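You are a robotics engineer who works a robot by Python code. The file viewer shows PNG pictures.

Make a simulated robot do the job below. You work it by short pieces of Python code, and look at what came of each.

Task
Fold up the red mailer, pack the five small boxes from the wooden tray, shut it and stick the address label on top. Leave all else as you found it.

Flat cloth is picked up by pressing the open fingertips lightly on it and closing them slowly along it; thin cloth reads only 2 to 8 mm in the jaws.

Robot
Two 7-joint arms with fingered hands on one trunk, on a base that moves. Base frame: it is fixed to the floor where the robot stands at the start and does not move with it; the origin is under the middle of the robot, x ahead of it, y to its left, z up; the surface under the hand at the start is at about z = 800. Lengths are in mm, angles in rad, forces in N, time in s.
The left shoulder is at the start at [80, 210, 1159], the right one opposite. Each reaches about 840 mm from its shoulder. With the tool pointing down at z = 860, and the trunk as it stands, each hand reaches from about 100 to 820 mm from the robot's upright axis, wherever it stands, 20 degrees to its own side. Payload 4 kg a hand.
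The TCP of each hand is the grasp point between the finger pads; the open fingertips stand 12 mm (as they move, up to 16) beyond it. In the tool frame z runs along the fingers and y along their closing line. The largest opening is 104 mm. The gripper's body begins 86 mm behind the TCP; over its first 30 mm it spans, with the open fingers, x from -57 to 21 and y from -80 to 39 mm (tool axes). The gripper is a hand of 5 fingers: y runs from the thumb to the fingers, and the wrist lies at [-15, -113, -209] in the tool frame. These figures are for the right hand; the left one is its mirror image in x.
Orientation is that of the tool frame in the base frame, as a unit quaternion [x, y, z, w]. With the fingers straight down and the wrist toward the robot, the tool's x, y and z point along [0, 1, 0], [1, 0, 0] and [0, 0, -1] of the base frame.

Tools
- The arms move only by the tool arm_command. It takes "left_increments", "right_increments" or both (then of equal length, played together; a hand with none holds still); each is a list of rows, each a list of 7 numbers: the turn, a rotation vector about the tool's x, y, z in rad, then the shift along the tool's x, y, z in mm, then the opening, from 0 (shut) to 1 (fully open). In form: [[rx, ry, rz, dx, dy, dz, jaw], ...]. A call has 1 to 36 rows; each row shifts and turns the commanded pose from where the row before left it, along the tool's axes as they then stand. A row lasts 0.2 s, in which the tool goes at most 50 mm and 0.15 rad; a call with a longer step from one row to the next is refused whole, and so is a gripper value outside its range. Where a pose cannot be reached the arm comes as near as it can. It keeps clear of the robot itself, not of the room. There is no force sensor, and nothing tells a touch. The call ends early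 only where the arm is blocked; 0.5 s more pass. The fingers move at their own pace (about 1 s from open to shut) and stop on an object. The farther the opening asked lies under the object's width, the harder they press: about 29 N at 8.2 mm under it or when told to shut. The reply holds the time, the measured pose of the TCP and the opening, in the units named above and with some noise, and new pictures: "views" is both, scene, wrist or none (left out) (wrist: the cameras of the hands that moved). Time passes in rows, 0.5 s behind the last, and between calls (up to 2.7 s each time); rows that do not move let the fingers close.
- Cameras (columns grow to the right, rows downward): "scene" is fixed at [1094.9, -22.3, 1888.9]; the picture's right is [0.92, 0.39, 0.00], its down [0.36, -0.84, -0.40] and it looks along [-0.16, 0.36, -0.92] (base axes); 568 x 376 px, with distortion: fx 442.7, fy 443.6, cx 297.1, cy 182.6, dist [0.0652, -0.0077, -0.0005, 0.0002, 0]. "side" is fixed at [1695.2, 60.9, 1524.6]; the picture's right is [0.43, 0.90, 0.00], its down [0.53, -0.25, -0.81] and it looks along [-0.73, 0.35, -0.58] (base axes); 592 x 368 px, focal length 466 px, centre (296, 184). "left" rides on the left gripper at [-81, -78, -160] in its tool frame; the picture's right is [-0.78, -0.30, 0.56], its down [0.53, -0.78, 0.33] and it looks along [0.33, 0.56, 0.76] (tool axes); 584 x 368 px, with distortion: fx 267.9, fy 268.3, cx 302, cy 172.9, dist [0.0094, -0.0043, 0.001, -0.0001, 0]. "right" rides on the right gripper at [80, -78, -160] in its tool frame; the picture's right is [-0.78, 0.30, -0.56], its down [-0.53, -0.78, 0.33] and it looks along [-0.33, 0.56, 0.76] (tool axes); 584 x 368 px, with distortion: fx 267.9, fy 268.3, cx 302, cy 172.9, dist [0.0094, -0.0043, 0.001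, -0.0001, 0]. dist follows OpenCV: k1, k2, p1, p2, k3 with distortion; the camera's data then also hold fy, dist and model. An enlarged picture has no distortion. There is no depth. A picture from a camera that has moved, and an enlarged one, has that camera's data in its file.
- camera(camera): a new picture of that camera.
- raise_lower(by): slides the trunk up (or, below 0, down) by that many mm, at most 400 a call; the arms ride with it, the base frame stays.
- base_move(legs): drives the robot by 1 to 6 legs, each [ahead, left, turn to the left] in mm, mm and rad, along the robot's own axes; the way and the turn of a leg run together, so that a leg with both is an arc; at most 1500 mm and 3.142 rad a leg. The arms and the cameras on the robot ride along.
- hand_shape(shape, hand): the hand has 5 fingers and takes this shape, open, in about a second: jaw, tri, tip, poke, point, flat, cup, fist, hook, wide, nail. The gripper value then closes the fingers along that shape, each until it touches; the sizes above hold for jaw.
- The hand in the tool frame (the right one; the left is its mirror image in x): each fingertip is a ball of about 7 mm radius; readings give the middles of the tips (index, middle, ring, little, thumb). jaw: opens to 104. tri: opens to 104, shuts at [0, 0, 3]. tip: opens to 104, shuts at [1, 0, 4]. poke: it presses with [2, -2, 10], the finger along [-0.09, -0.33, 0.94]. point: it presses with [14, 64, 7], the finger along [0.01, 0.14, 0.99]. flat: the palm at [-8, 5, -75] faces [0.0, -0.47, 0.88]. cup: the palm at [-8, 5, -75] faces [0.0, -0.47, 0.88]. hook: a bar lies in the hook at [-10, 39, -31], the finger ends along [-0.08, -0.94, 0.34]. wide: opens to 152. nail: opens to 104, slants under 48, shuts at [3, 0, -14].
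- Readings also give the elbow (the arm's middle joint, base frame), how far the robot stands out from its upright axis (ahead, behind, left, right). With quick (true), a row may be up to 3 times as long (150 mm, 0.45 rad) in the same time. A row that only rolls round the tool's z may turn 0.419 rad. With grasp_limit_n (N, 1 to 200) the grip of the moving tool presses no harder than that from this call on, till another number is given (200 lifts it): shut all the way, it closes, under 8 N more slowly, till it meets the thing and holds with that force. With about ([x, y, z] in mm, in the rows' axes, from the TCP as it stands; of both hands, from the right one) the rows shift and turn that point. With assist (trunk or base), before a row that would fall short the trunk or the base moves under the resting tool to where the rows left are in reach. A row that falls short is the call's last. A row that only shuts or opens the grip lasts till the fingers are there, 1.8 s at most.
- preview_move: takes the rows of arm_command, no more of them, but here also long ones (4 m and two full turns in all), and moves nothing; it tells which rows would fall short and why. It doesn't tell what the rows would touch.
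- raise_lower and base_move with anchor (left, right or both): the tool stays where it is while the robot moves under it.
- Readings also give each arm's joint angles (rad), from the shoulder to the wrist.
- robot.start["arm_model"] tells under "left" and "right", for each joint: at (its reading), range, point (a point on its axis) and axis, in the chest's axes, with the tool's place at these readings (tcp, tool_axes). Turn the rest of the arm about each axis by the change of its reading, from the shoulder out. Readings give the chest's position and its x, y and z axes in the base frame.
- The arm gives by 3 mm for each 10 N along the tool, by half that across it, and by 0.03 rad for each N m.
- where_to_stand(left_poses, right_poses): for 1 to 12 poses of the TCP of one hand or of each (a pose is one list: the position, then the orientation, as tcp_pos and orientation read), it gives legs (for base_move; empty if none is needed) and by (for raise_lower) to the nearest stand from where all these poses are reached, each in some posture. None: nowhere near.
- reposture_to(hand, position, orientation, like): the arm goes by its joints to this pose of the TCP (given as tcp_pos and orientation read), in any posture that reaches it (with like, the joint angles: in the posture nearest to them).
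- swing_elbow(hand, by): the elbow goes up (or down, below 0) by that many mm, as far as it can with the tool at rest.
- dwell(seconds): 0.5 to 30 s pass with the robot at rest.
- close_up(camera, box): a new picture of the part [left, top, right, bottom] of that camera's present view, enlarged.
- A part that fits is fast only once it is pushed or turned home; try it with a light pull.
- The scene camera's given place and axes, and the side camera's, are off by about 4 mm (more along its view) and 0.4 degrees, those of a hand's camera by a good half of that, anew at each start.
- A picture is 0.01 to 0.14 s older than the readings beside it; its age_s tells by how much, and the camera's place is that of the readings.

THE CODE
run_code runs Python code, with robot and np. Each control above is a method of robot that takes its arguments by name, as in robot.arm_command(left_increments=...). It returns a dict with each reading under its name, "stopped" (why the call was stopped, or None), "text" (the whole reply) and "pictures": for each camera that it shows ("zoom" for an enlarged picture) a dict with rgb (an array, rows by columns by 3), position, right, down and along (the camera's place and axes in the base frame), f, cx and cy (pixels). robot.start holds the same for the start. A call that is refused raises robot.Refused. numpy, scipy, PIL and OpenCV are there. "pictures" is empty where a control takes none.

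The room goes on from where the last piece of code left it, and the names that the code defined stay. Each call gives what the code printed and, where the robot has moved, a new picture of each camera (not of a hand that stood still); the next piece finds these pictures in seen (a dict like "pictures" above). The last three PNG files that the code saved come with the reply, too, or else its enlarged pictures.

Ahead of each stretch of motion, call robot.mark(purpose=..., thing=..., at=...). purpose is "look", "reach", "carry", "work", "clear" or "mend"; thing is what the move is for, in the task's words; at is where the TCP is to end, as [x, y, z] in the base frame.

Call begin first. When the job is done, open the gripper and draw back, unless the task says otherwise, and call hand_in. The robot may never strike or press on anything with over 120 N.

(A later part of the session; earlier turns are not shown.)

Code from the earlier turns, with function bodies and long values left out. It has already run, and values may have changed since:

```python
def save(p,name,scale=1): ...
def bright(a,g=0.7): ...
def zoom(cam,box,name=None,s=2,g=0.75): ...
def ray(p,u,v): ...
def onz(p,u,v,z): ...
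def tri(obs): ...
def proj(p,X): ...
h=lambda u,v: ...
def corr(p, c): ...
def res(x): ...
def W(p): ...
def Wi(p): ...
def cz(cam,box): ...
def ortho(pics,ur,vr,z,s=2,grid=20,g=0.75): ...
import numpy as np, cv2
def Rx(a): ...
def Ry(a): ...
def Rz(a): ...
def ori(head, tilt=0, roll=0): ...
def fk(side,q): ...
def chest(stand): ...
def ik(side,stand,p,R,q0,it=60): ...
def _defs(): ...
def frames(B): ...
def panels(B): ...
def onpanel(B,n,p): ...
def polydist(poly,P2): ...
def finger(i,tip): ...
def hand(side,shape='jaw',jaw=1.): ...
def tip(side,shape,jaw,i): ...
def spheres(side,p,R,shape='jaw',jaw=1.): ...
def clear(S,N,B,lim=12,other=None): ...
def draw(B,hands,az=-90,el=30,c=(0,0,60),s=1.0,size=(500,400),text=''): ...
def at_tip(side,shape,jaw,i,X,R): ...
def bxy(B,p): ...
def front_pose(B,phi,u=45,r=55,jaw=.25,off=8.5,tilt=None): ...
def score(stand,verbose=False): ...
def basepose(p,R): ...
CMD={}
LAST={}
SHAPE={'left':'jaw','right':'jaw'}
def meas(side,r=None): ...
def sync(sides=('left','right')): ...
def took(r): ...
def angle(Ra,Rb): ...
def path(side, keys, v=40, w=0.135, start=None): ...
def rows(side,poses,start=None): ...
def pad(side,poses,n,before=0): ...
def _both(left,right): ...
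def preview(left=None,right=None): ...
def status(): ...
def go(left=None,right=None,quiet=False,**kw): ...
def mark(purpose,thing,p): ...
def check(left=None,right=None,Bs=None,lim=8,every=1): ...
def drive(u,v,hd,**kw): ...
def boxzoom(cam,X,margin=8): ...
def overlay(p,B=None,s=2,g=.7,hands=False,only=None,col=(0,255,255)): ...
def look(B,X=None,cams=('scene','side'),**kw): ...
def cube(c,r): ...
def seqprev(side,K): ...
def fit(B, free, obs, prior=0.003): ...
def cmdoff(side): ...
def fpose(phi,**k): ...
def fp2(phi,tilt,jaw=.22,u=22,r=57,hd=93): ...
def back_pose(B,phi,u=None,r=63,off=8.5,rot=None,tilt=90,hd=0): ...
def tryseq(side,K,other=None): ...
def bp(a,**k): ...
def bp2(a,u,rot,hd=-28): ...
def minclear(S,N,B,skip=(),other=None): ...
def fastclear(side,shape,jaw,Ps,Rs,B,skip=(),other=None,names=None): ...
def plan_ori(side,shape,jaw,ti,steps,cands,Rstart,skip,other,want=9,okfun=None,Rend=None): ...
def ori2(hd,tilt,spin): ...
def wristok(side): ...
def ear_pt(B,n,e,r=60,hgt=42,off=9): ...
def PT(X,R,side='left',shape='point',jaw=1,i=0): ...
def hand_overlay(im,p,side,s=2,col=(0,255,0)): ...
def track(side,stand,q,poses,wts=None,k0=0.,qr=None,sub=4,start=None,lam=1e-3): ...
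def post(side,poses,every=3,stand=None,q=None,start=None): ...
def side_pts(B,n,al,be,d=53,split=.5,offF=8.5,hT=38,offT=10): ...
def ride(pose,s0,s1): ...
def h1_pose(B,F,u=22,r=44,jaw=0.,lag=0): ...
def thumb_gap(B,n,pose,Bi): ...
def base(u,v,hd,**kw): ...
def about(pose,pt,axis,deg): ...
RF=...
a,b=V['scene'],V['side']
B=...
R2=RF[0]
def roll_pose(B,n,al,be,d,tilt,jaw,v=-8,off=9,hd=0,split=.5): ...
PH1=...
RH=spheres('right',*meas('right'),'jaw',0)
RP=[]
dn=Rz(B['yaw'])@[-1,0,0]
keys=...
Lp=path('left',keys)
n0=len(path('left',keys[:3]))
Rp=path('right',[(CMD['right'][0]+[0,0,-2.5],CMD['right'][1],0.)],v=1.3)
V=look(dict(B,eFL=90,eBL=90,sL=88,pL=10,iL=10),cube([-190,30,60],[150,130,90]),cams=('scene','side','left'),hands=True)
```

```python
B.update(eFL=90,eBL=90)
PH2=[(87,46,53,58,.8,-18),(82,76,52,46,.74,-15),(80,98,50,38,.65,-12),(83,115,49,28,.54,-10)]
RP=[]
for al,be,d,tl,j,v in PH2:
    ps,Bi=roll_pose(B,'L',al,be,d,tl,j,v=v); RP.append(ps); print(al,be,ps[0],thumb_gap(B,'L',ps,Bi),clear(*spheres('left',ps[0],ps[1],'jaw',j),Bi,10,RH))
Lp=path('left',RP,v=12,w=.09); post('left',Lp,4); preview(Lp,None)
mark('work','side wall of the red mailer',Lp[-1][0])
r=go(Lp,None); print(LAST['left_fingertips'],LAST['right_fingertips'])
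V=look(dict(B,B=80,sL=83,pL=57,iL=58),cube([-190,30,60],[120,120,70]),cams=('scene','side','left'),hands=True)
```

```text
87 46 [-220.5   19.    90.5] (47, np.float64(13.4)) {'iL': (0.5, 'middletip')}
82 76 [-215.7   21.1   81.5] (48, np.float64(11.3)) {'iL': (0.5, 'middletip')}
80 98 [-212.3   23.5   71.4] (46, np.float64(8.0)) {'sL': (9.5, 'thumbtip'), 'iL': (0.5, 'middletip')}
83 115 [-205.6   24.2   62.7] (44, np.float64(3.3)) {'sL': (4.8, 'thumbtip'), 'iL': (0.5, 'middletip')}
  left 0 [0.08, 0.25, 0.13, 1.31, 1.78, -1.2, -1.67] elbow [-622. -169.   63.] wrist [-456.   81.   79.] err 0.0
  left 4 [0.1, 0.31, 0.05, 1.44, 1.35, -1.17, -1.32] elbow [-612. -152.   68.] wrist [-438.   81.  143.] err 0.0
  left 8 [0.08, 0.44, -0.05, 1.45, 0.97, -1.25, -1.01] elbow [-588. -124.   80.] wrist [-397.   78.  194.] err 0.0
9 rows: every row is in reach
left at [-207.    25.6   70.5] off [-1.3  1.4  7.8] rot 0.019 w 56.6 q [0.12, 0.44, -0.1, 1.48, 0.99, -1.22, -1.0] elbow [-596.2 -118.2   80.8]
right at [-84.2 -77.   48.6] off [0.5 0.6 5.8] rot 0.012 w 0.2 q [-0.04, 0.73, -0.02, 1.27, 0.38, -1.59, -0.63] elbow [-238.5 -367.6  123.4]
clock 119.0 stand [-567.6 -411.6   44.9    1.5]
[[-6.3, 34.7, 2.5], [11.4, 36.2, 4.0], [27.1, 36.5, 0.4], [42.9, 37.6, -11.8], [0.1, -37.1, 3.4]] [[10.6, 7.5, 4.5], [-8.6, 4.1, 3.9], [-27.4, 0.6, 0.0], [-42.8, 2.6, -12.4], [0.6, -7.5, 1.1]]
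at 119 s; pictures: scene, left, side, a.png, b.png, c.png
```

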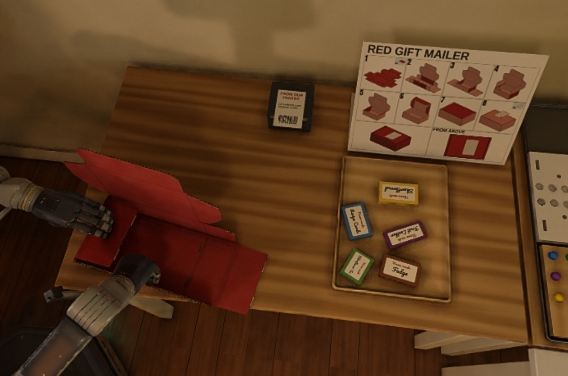

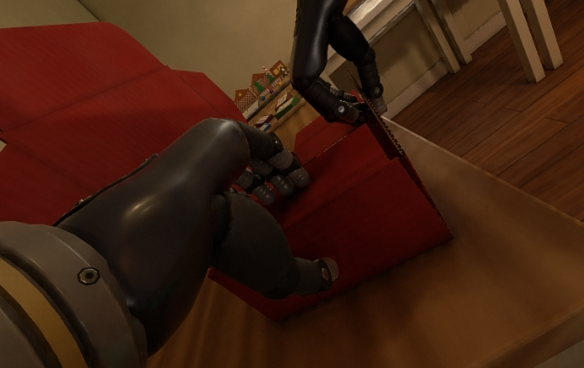

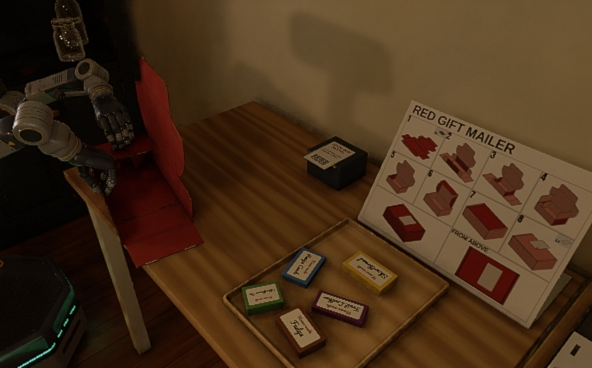

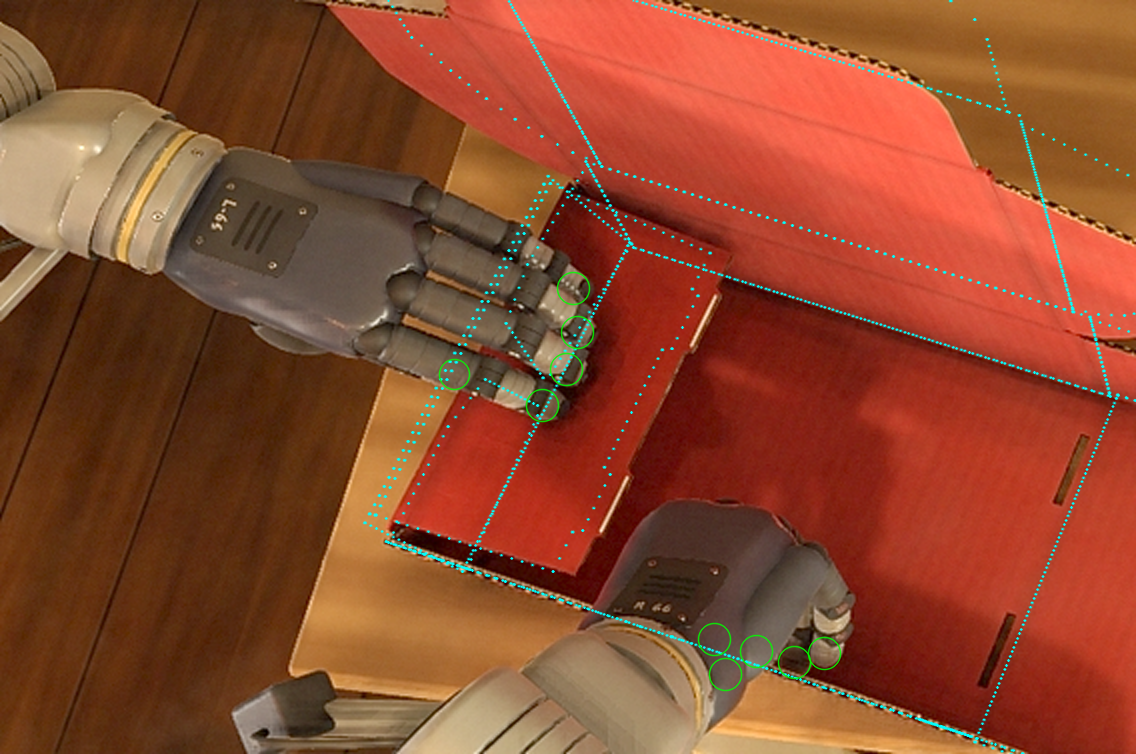

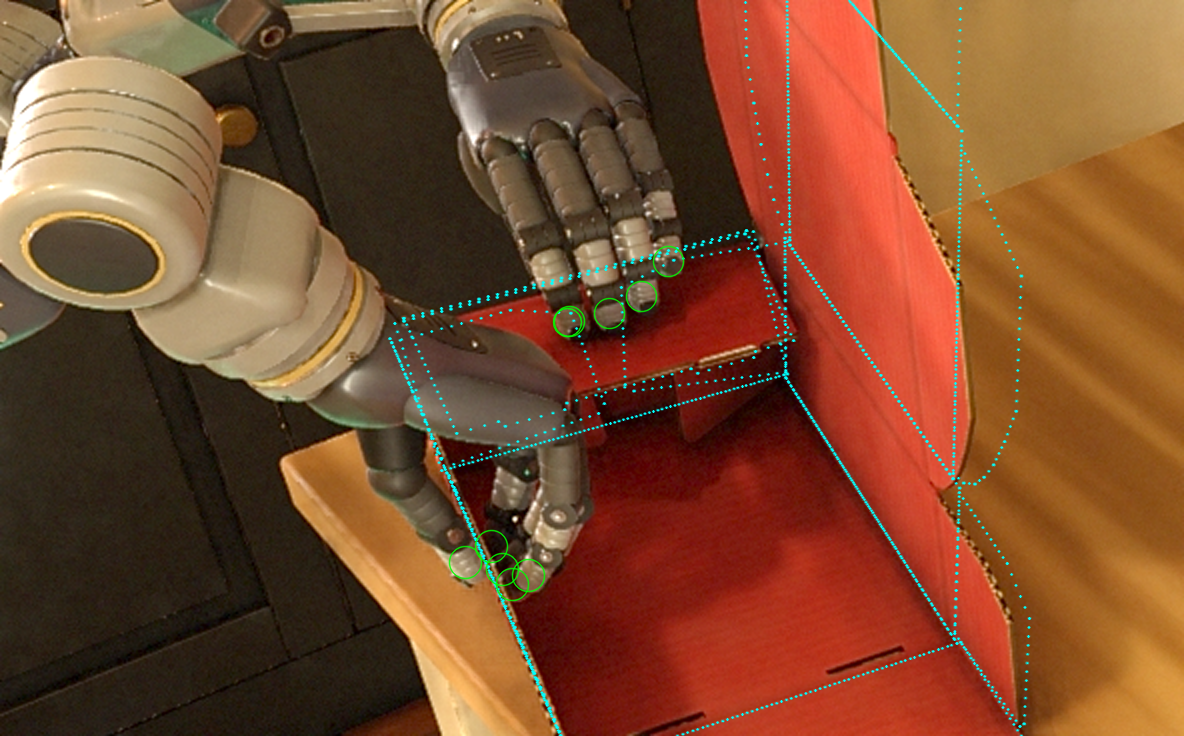

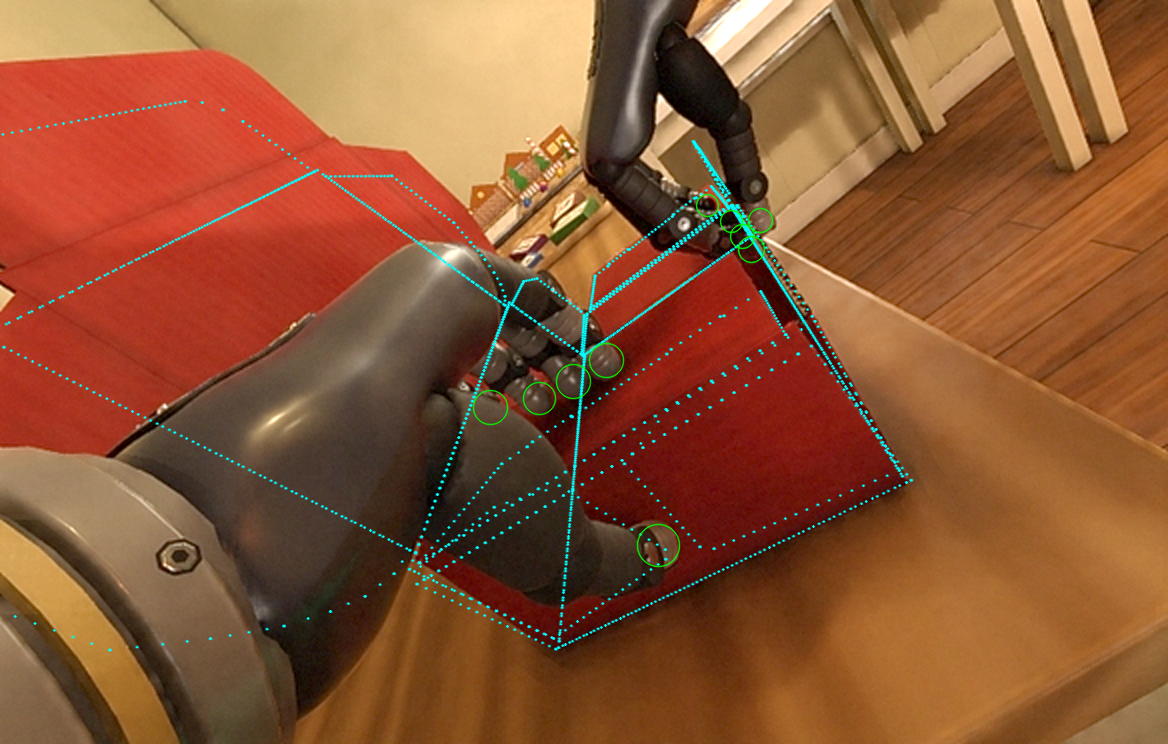

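```python
z1=boxzoom('side',cube(bxy(B,[-95,10,40]),[50,85,40])); save(overlay(z1,None,g=.5),'a.png')
z2=cz('right',[60,0,330,170]); save(overlay(z2,None,g=.5),'b.png')
z3=boxzoom('scene',cube(bxy(B,[-95,0,40]),[55,90,40])); save(overlay(z3,None,g=.5),'c.png')
```

```text
at 119 s; pictures: a.png, b.png, c.png
```

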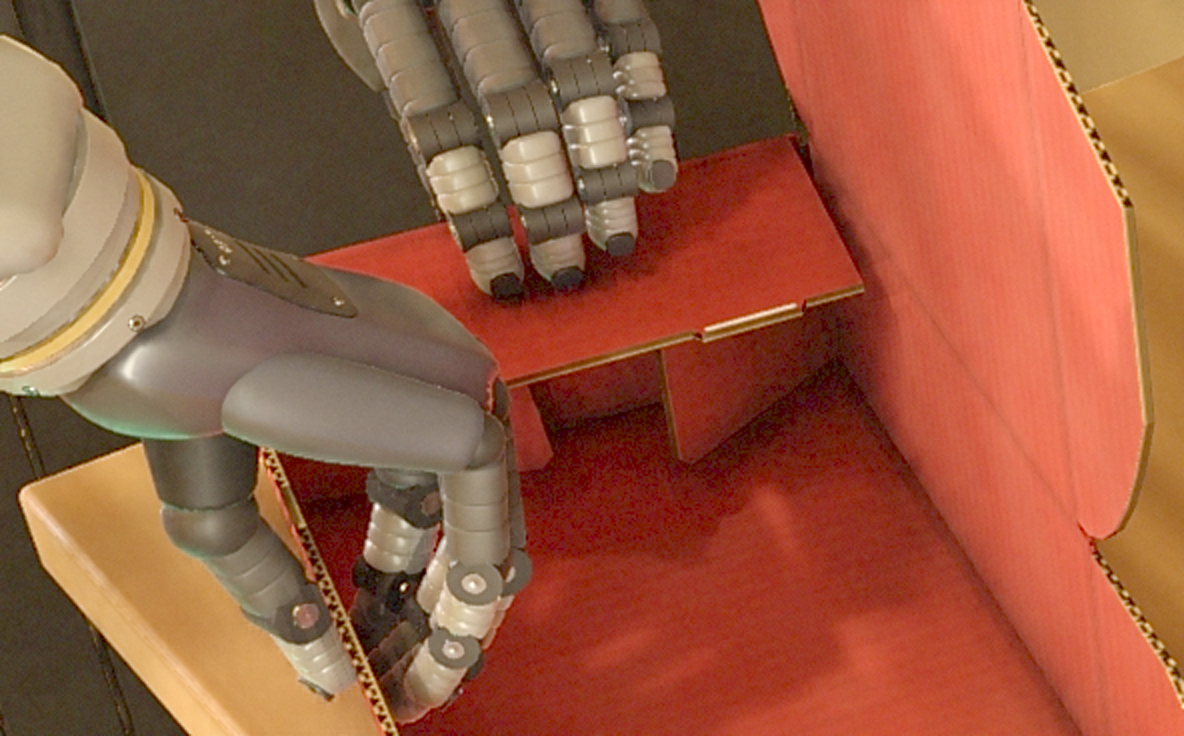

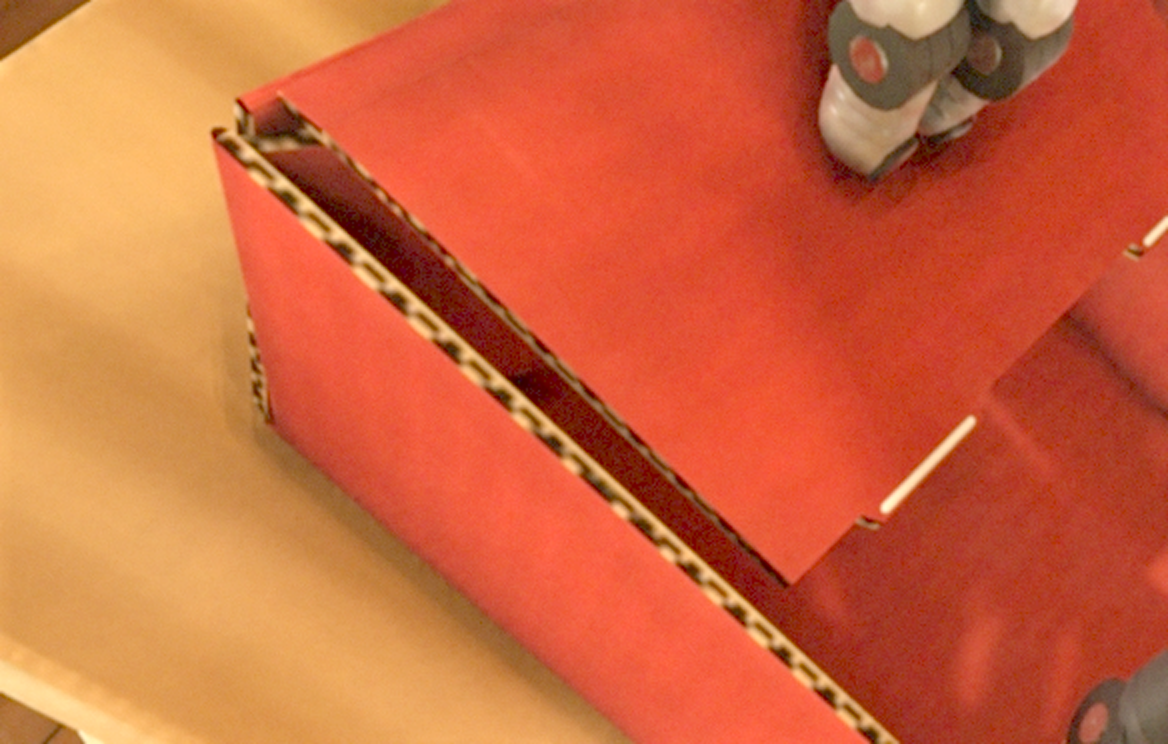

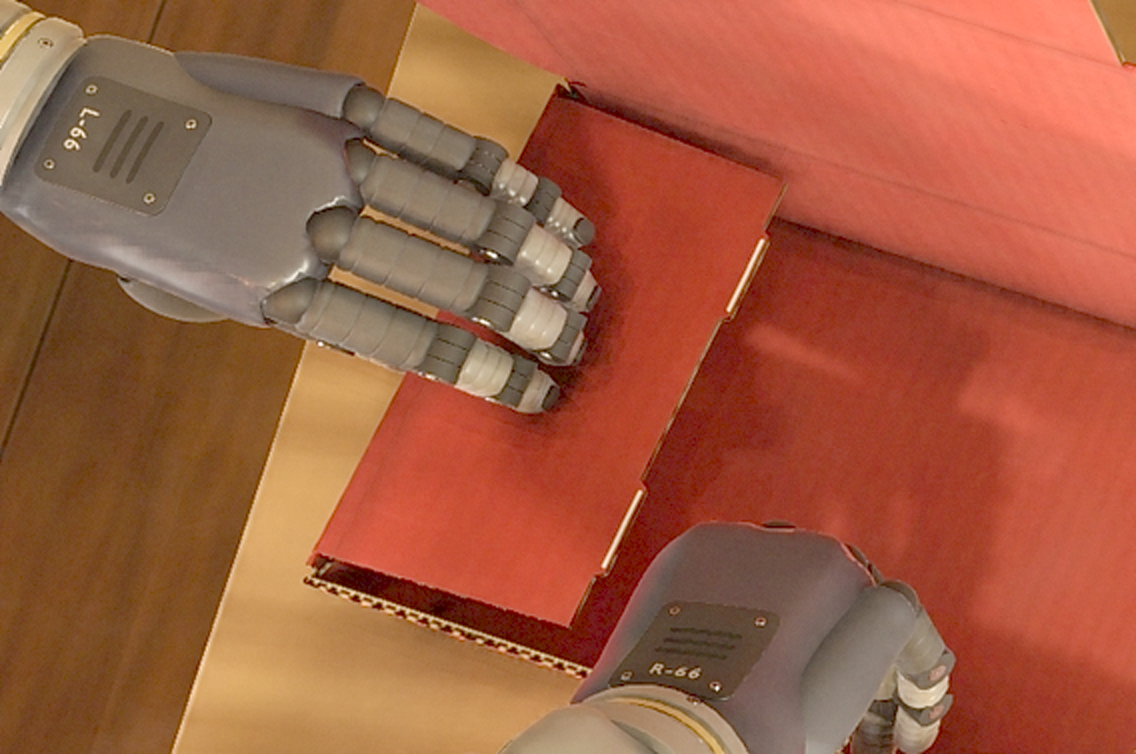

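```python
obs=[(z3,'iL',(-284,-76,-1.5),(570,626)),(z3,'iL',(-284,76,-1.5),(785,182)),(z3,'sL',(-202.5,-83),(311,558)),(z3,'F',(-122.3,-158),(307,581)),
(z1,'iL',(-284,76,-1.5),(862,287)),(z1,'eBL',(-195.5,84.5),(690,463)),(z1,'eFL',(-195.5,-84.5),(545,468)),(z1,'base',(-120.8,79.8,1.5),(838,357)),(z1,'sL',(-202.5,83),(793,138)),(z1,'lid',(114.5,159),(1090,535)),
(z2,'iL',(-284,-76,-1.5),(790,583)),(z2,'sL',(-202.5,-83),(240,104)),(z2,'pL',(-209,-79,-1),(282,96)),(z2,'F',(-122.3,-158),(217,133)),(z2,'F',(-122.3,-81.3,-1.5),(270,422)),
(V['scene'],'base',(119,60,1.5),(1085,436)),(V['scene'],'base',(119,-60,1.5),(983,686))]
Bj=fit(dict(B,B=90,sL=90,pL=55,iL=50,eBL=112,eFL=110),['u','v','yaw','F','B','sL','pL','iL','eBL','eFL'],obs,prior=.02)
p,R=meas('left'); T=p+np.array(LAST['left_fingertips'])@R.T; Ri,ti=frames(Bj)['iL']; print((T-ti)@Ri); Ri,ti=frames(Bj)['sL']; print((T[4]-ti)@Ri)
save(overlay(z1,Bj,g=.5),'a.png'); save(overlay(z2,Bj,g=.5),'b.png')
```

```text
{'u': -93.0, 'v': 11.5, 'yaw': -11.7, 'F': 85.3, 'B': 85.6, 'sL': 91.2, 'pL': 54.4, 'iL': 44.9, 'eBL': 127.8, 'eFL': 113.2} res mm [2.3 1.  2.1 1.  0.7 1.  0.7 0.8 3.1 2.8 1.7 1.2 3.5 1.2 3.9 0.3 1.5]
[[-243.4  -15.3   -9.1]
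 [-245.3    2.4   -9.1]
 [-243.1   18.1  -12.1]
 [-236.1   33.7  -22.4]
 [-188.5   -9.1   37.1]]
[-173.    -9.1  -21. ]
at 119 s; pictures: a.png, b.png
```

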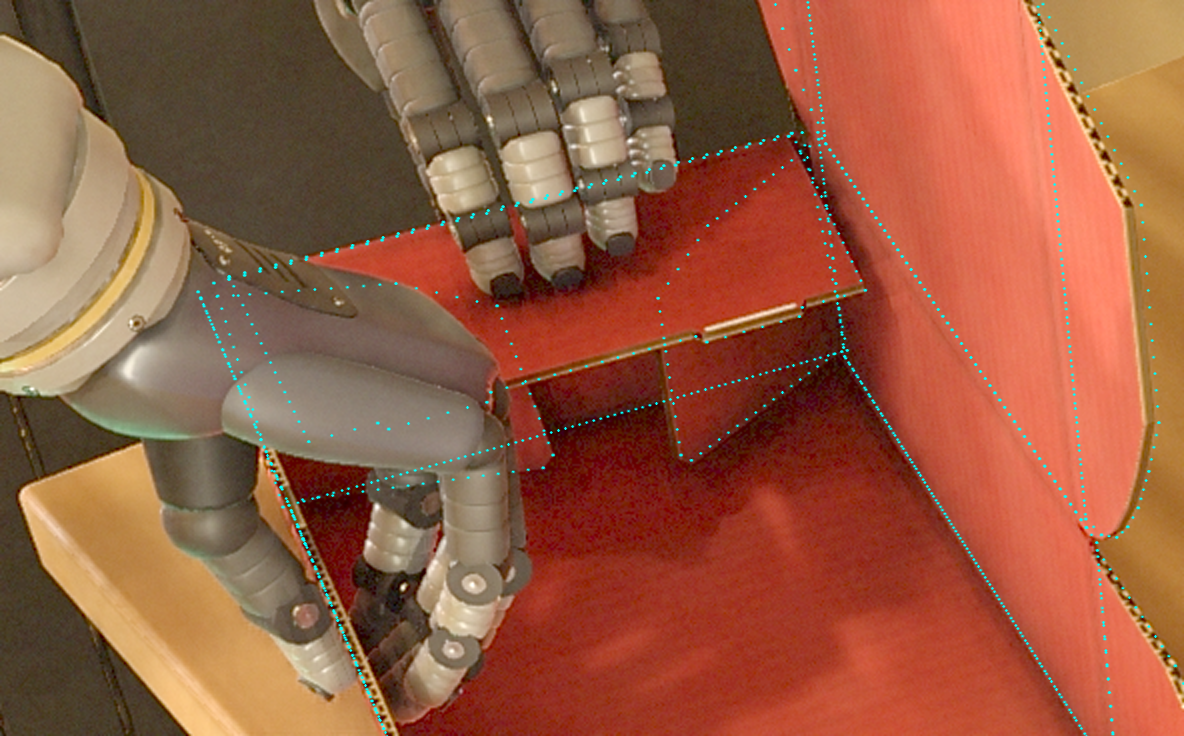

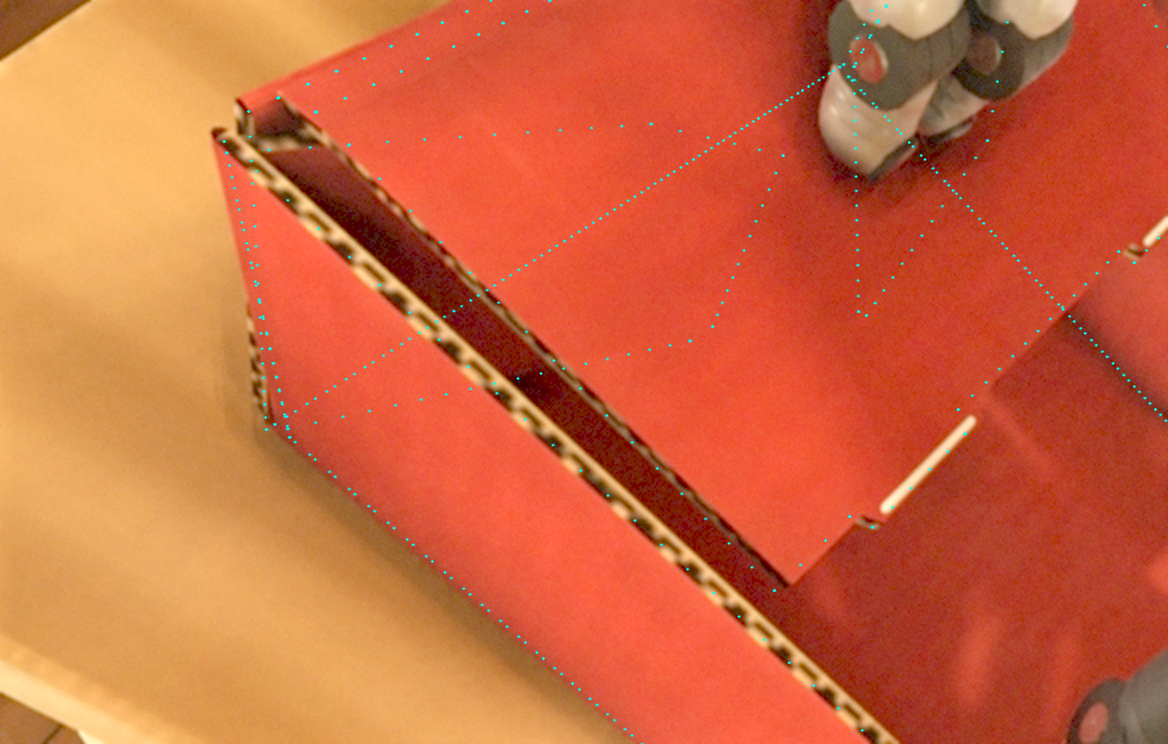

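```python
B.update(u=Bj['u'],v=Bj['v'],yaw=Bj['yaw'])
RP=[]
for al,be,d,tl,j,v in [(88,88,42,36,.66,-10),(82,78,50,46,.8,-10),(76,70,56,56,.88,-10)]:
    ps,Bi=roll_pose(B,'L',al,be,d,tl,j,v=v); RP.append(ps); print(al,be,ps[0],thumb_gap(B,'L',ps,Bi),clear(*spheres('left',ps[0],ps[1],'jaw',j),Bi,12,RH))
Lp=path('left',RP,v=12,w=.1); preview(Lp,None)
mark('mend','side wall of the red mailer',Lp[-1][0])
r=go(Lp,None); print(LAST['left_fingertips'],LAST['right_fingertips'])
Bq=dict(B,B=72,sL=76,pL=36,iL=34,eBL=88,eFL=89)
V=look(Bq,cube(bxy(B,[-100,10,60]),[70,100,60]),cams=('scene','side','right'),g=.55)
```

```text
88 88 [-210.8   25.5   74.3] (47, np.float64(14.1)) {'iL': (0.5, 'middletip')}
82 78 [-217.9   27.    76.9] (42, np.float64(17.4)) {'iL': (0.5, 'middletip')}
76 70 [-225.4   28.5   79.7] (40, np.float64(17.1)) {'iL': (0.5, 'middletip')}
5 rows: every row is in reach
left at [-226.1   30.    81.2] off [-0.7  1.5  1.5] rot 0.005 w 93.0 q [0.14, 0.27, 0.04, 1.37, 1.59, -1.17, -1.52] elbow [-627.7 -156.5   63.5]
right at [-84.4 -75.4  47.3] off [0.3 2.2 4.5] rot 0.006 w 0.2 q [-0.04, 0.73, -0.02, 1.28, 0.38, -1.6, -0.62] elbow [-238.  -367.7  121.2]
clock 120.5 stand [-567.7 -411.6   44.9    0.1]
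[[-5.0, 53.3, 3.5], [11.7, 54.5, 3.1], [27.4, 53.0, -1.0], [42.0, 51.3, -15.8], [-0.1, -54.0, 3.0]] [[5.4, 5.6, 3.2], [-13.2, 1.9, 3.9], [-27.3, -0.8, -0.5], [-42.8, 2.6, -12.4], [-0.5, -7.5, 1.9]]
at 121 s; pictures: scene, left, side, a.png, b.png, c.png
```

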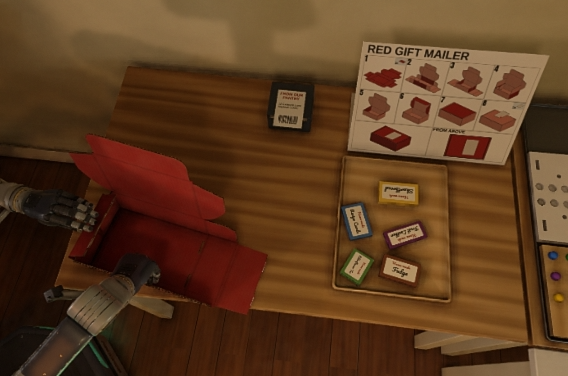

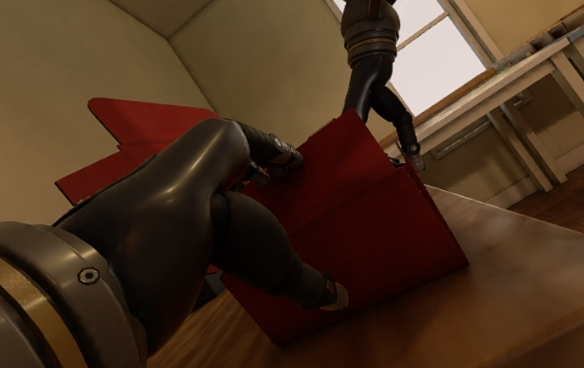

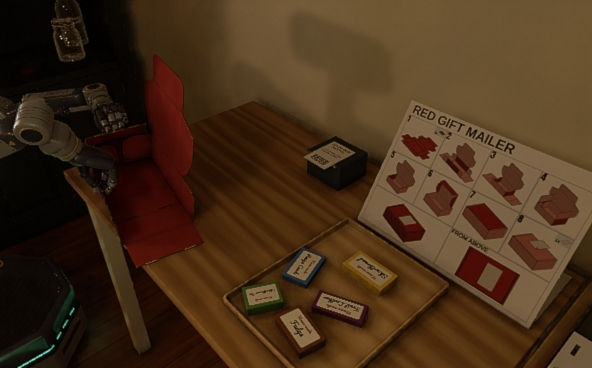

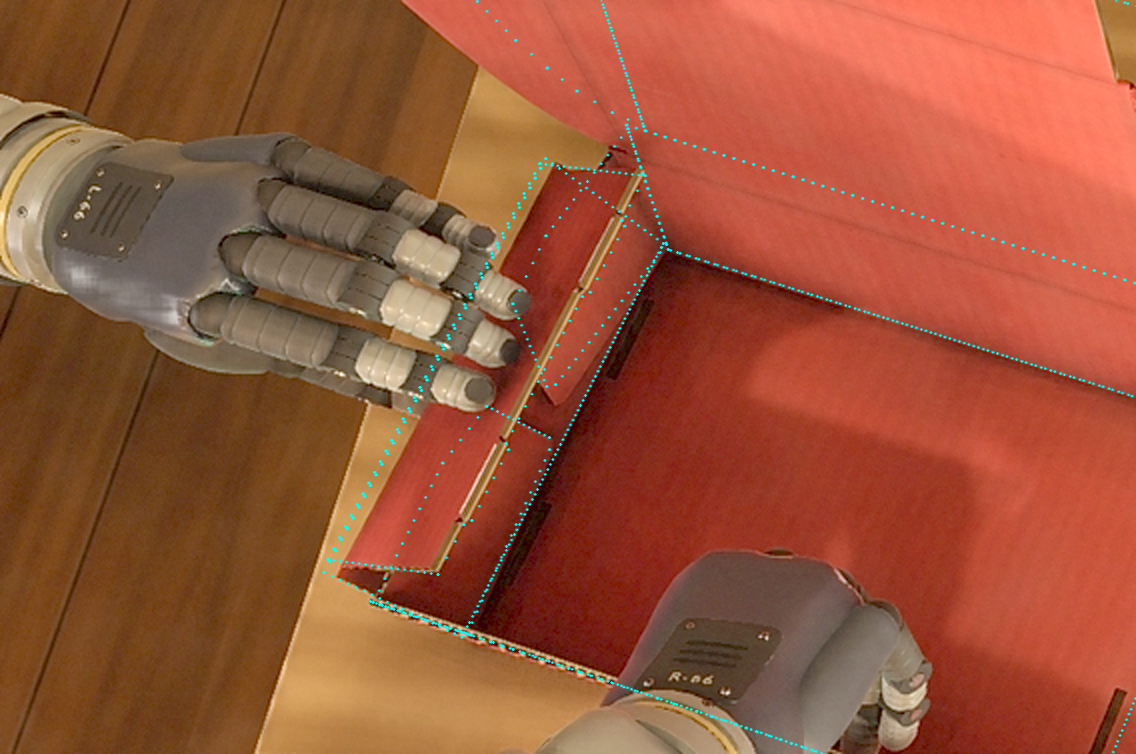

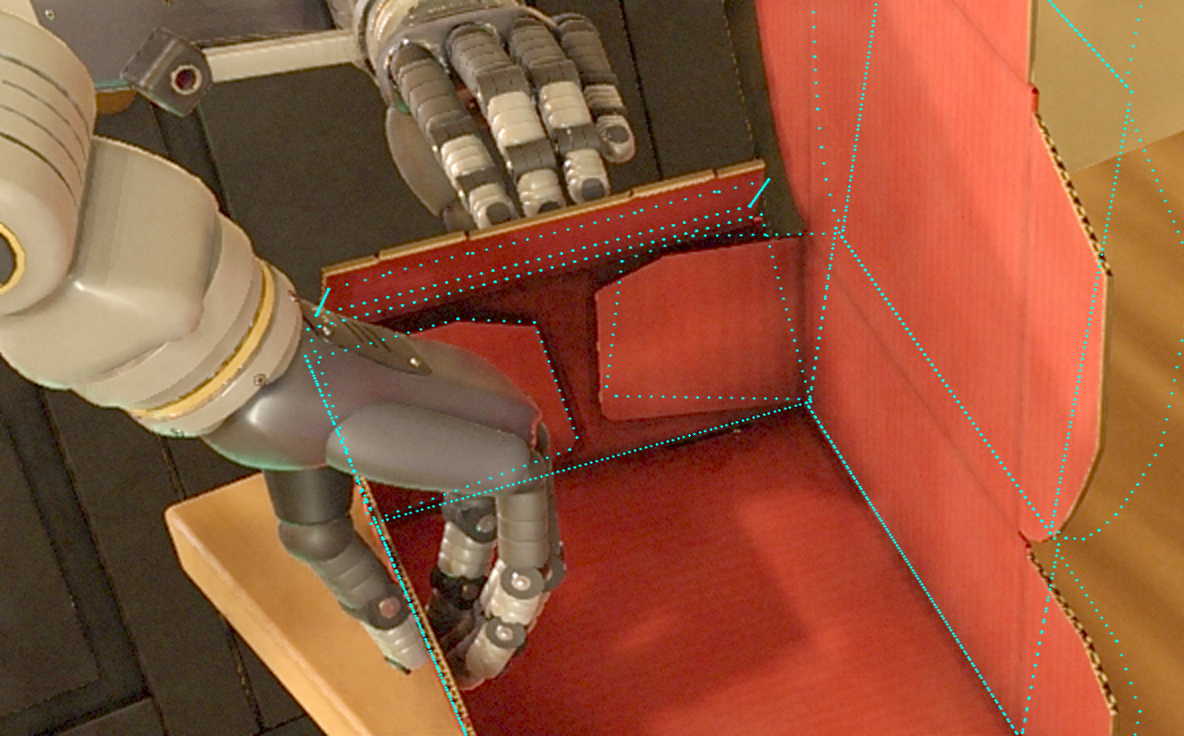

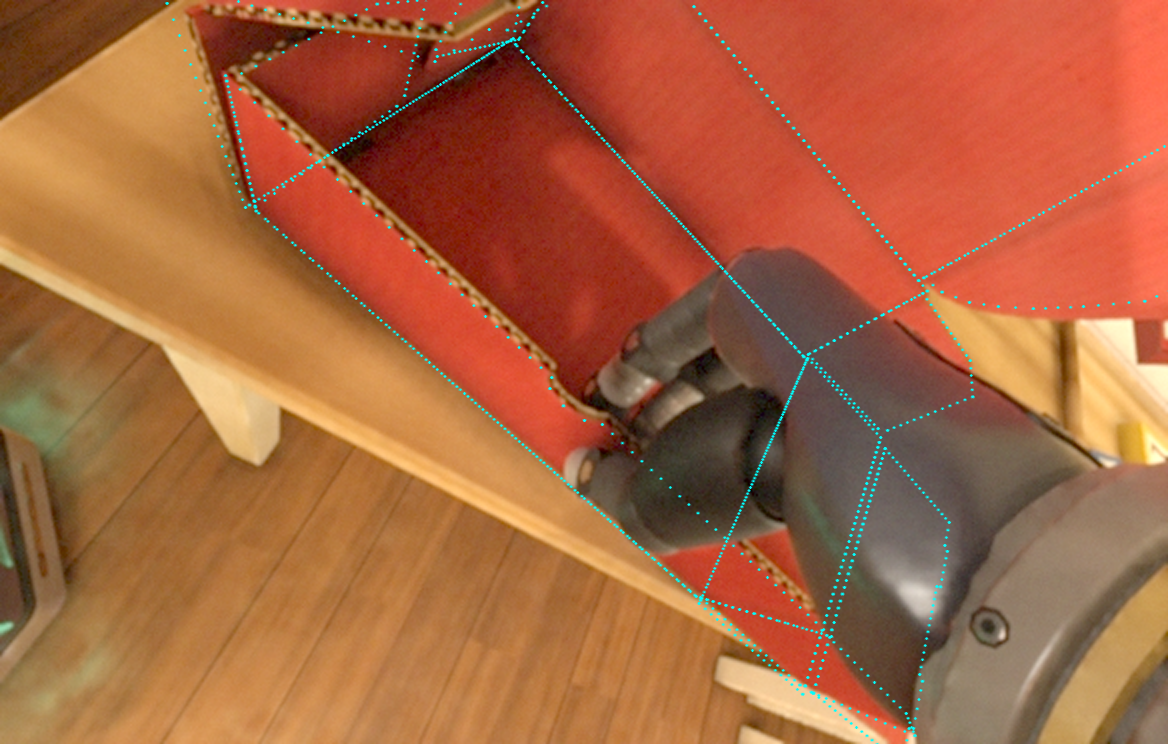

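```python
RP=[]
for al,be,d,tl,j,v in [(80,80,56,50,.82,-10),(81,96,55,42,.72,-10),(82,110,53,33,.6,-10)]:
    ps,Bi=roll_pose(B,'L',al,be,d,tl,j,v=v); RP.append(ps); print(al,be,ps[0],thumb_gap(B,'L',ps,Bi),clear(*spheres('left',ps[0],ps[1],'jaw',j),Bi,12,RH))
Lp=path('left',RP,v=8,w=.08); preview(Lp,None)
mark('work','side wall of the red mailer',Lp[-1][0])
r=go(Lp,None); print(LAST['left_fingertips'],LAST['right_fingertips'])
Bq=dict(B,B=84,sL=84,pL=55,iL=53,eBL=90,eFL=90)
V=look(Bq,cube(bxy(B,[-100,10,60]),[70,100,60]),cams=('scene','side','right'),g=.55)
```

```text
80 80 [-213.4   26.1   75.3] (38, np.float64(10.2)) {'sL': (11.7, 'thumbtip'), 'iL': (0.5, 'middletip')}
81 96 [-207.2   24.8   67.9] (37, np.float64(5.8)) {'sL': (7.3, 'thumbtip'), 'iL': (0.5, 'middletip')}
82 110 [-204.5   24.3   62.7] (40, np.float64(2.6)) {'sL': (4.1, 'thumbtip'), 'iL': (0.5, 'middletip')}
6 rows: every row is in reach
left at [-202.9   26.5   66.8] off [1.6 2.2 4.1] rot 0.013 w 61.9 q [0.12, 0.4, -0.08, 1.46, 1.08, -1.18, -1.09] elbow [-600.9 -122.6   74. ]
right at [-83.7 -74.8  47.7] off [1.  2.9 4.9] rot 0.008 w 0.2 q [-0.04, 0.73, -0.02, 1.28, 0.38, -1.59, -0.63] elbow [-239.1 -364.7  121.9]
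clock 122.4 stand [-567.6 -411.6   44.9    0.1]
[[-6.6, 44.5, 5.8], [11.8, 45.8, 3.9], [26.8, 49.3, -0.2], [41.8, 48.6, -14.4], [-1.1, -26.3, 4.3]] [[6.9, 6.0, 3.8], [-12.2, 1.8, 3.8], [-27.3, -0.8, -0.5], [-42.8, 2.6, -12.4], [0.1, -8.4, 2.2]]
at 122 s; pictures: scene, left, side, a.png, b.png, c.png
```

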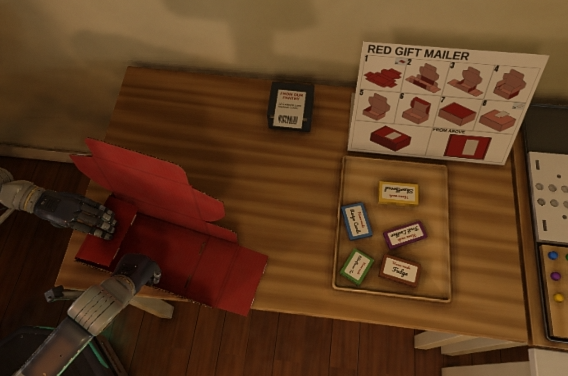

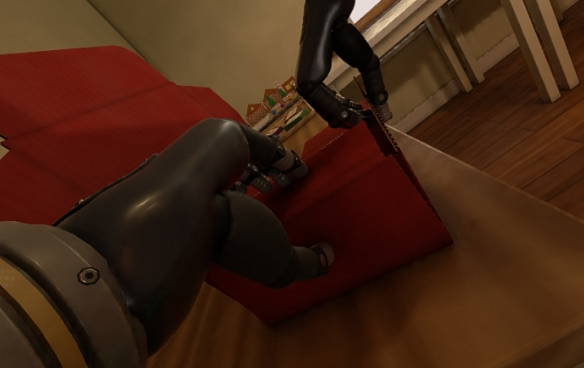

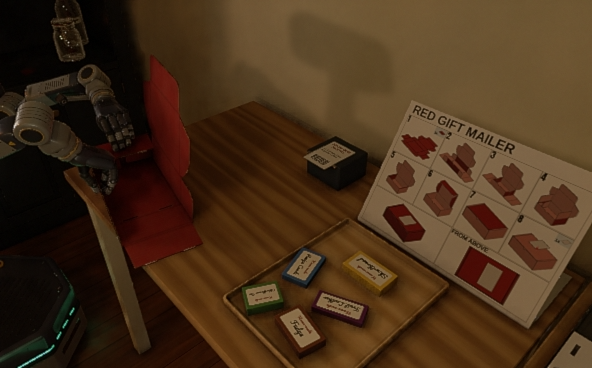

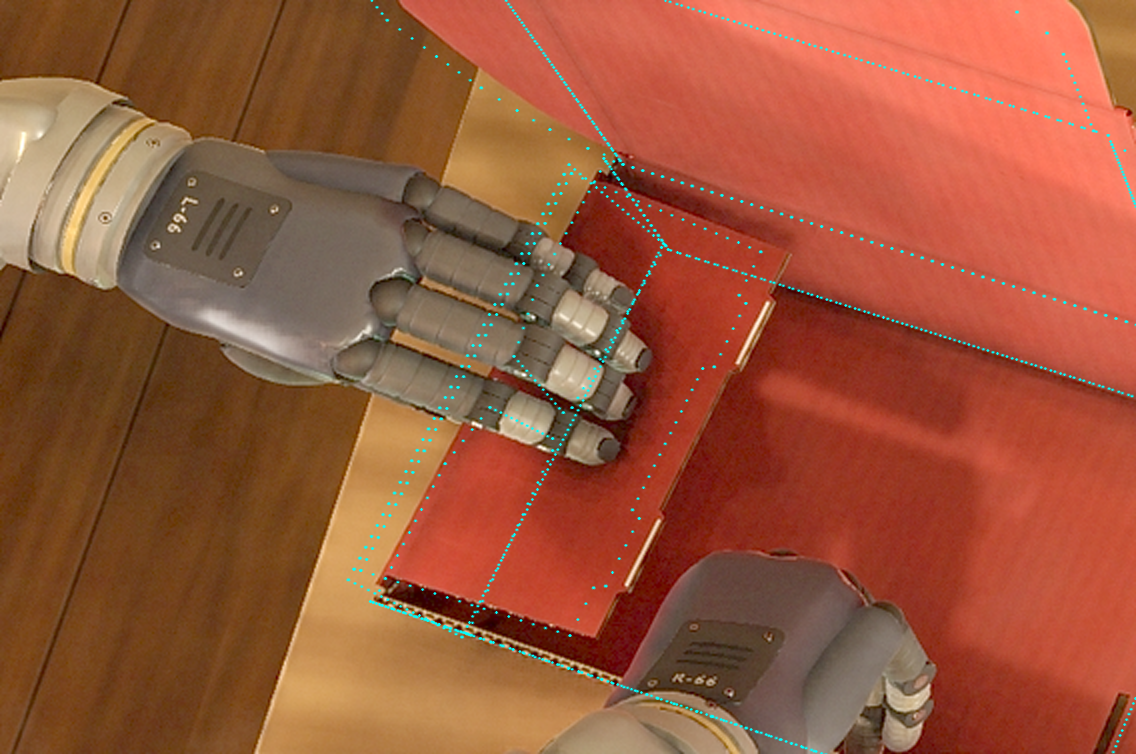

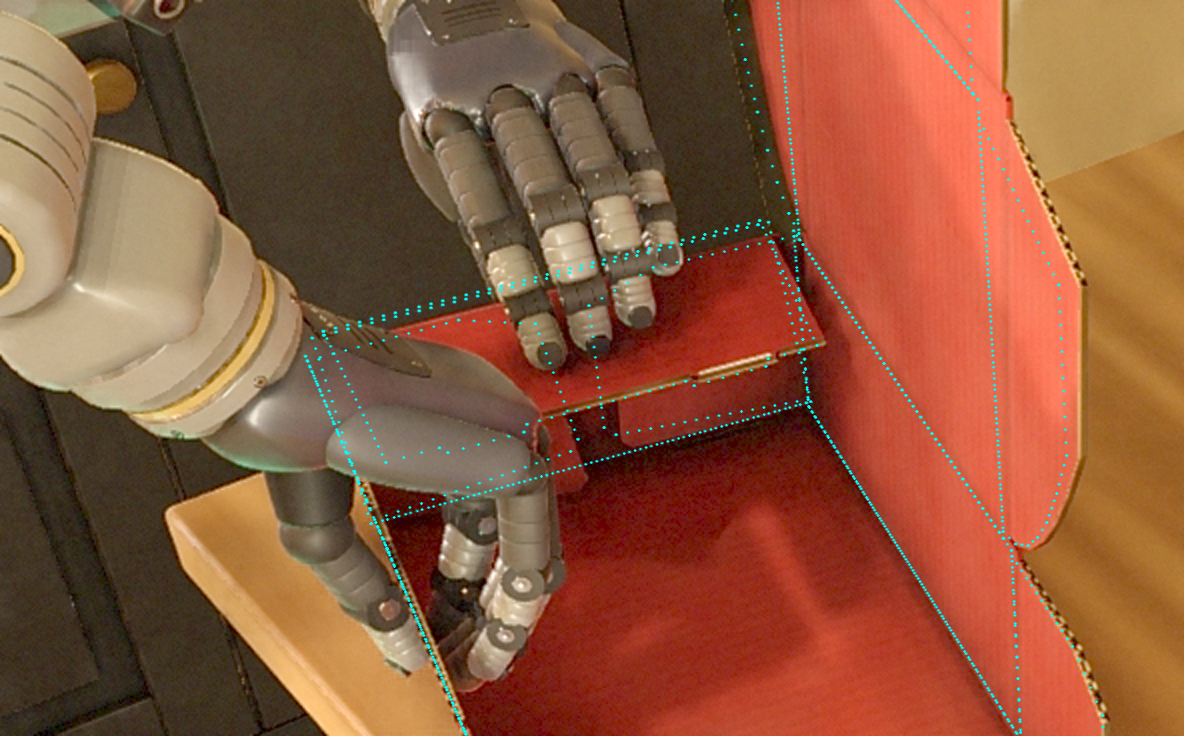

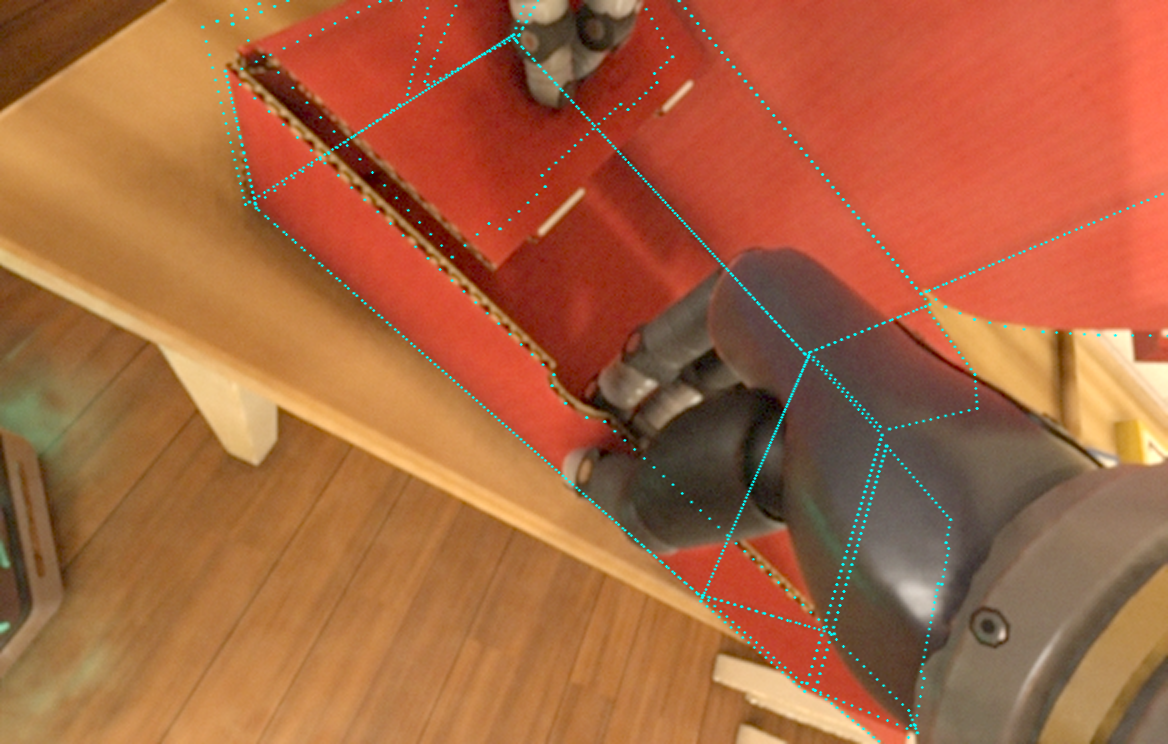

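```python
import inspect
B['B']=81.5
Bn=dict(B,sL=90.5,pL=49,iL=49,eFL=112,eBL=90)
X=np.vstack([panels(Bn)[k] for k in('sL','iL','eFL','eBL')])
V=look(Bn,X,cams=('scene','side','right'),hands=True,only=('base','F','B','sL','iL','pL','eFL','eBL'))
status()
print(LAST['left_fingertips'])
```

```text
left at [-202.9   26.5   66.8] off [1.6 2.2 4.1] rot 0.013 w 61.9 q [0.12, 0.4, -0.08, 1.46, 1.08, -1.18, -1.09] elbow [-600.9 -122.6   74. ]
right at [-83.7 -74.8  47.7] off [1.  2.9 4.9] rot 0.008 w 0.2 q [-0.04, 0.73, -0.02, 1.28, 0.38, -1.59, -0.63] elbow [-239.1 -364.7  121.9]
clock 122.4 stand [-567.6 -411.6   44.9    0.1]
[[-6.6, 44.5, 5.8], [11.8, 45.8, 3.9], [26.8, 49.3, -0.2], [41.8, 48.6, -14.4], [-1.1, -26.3, 4.3]]
at 122 s; pictures: a.png, b.png, c.png
```

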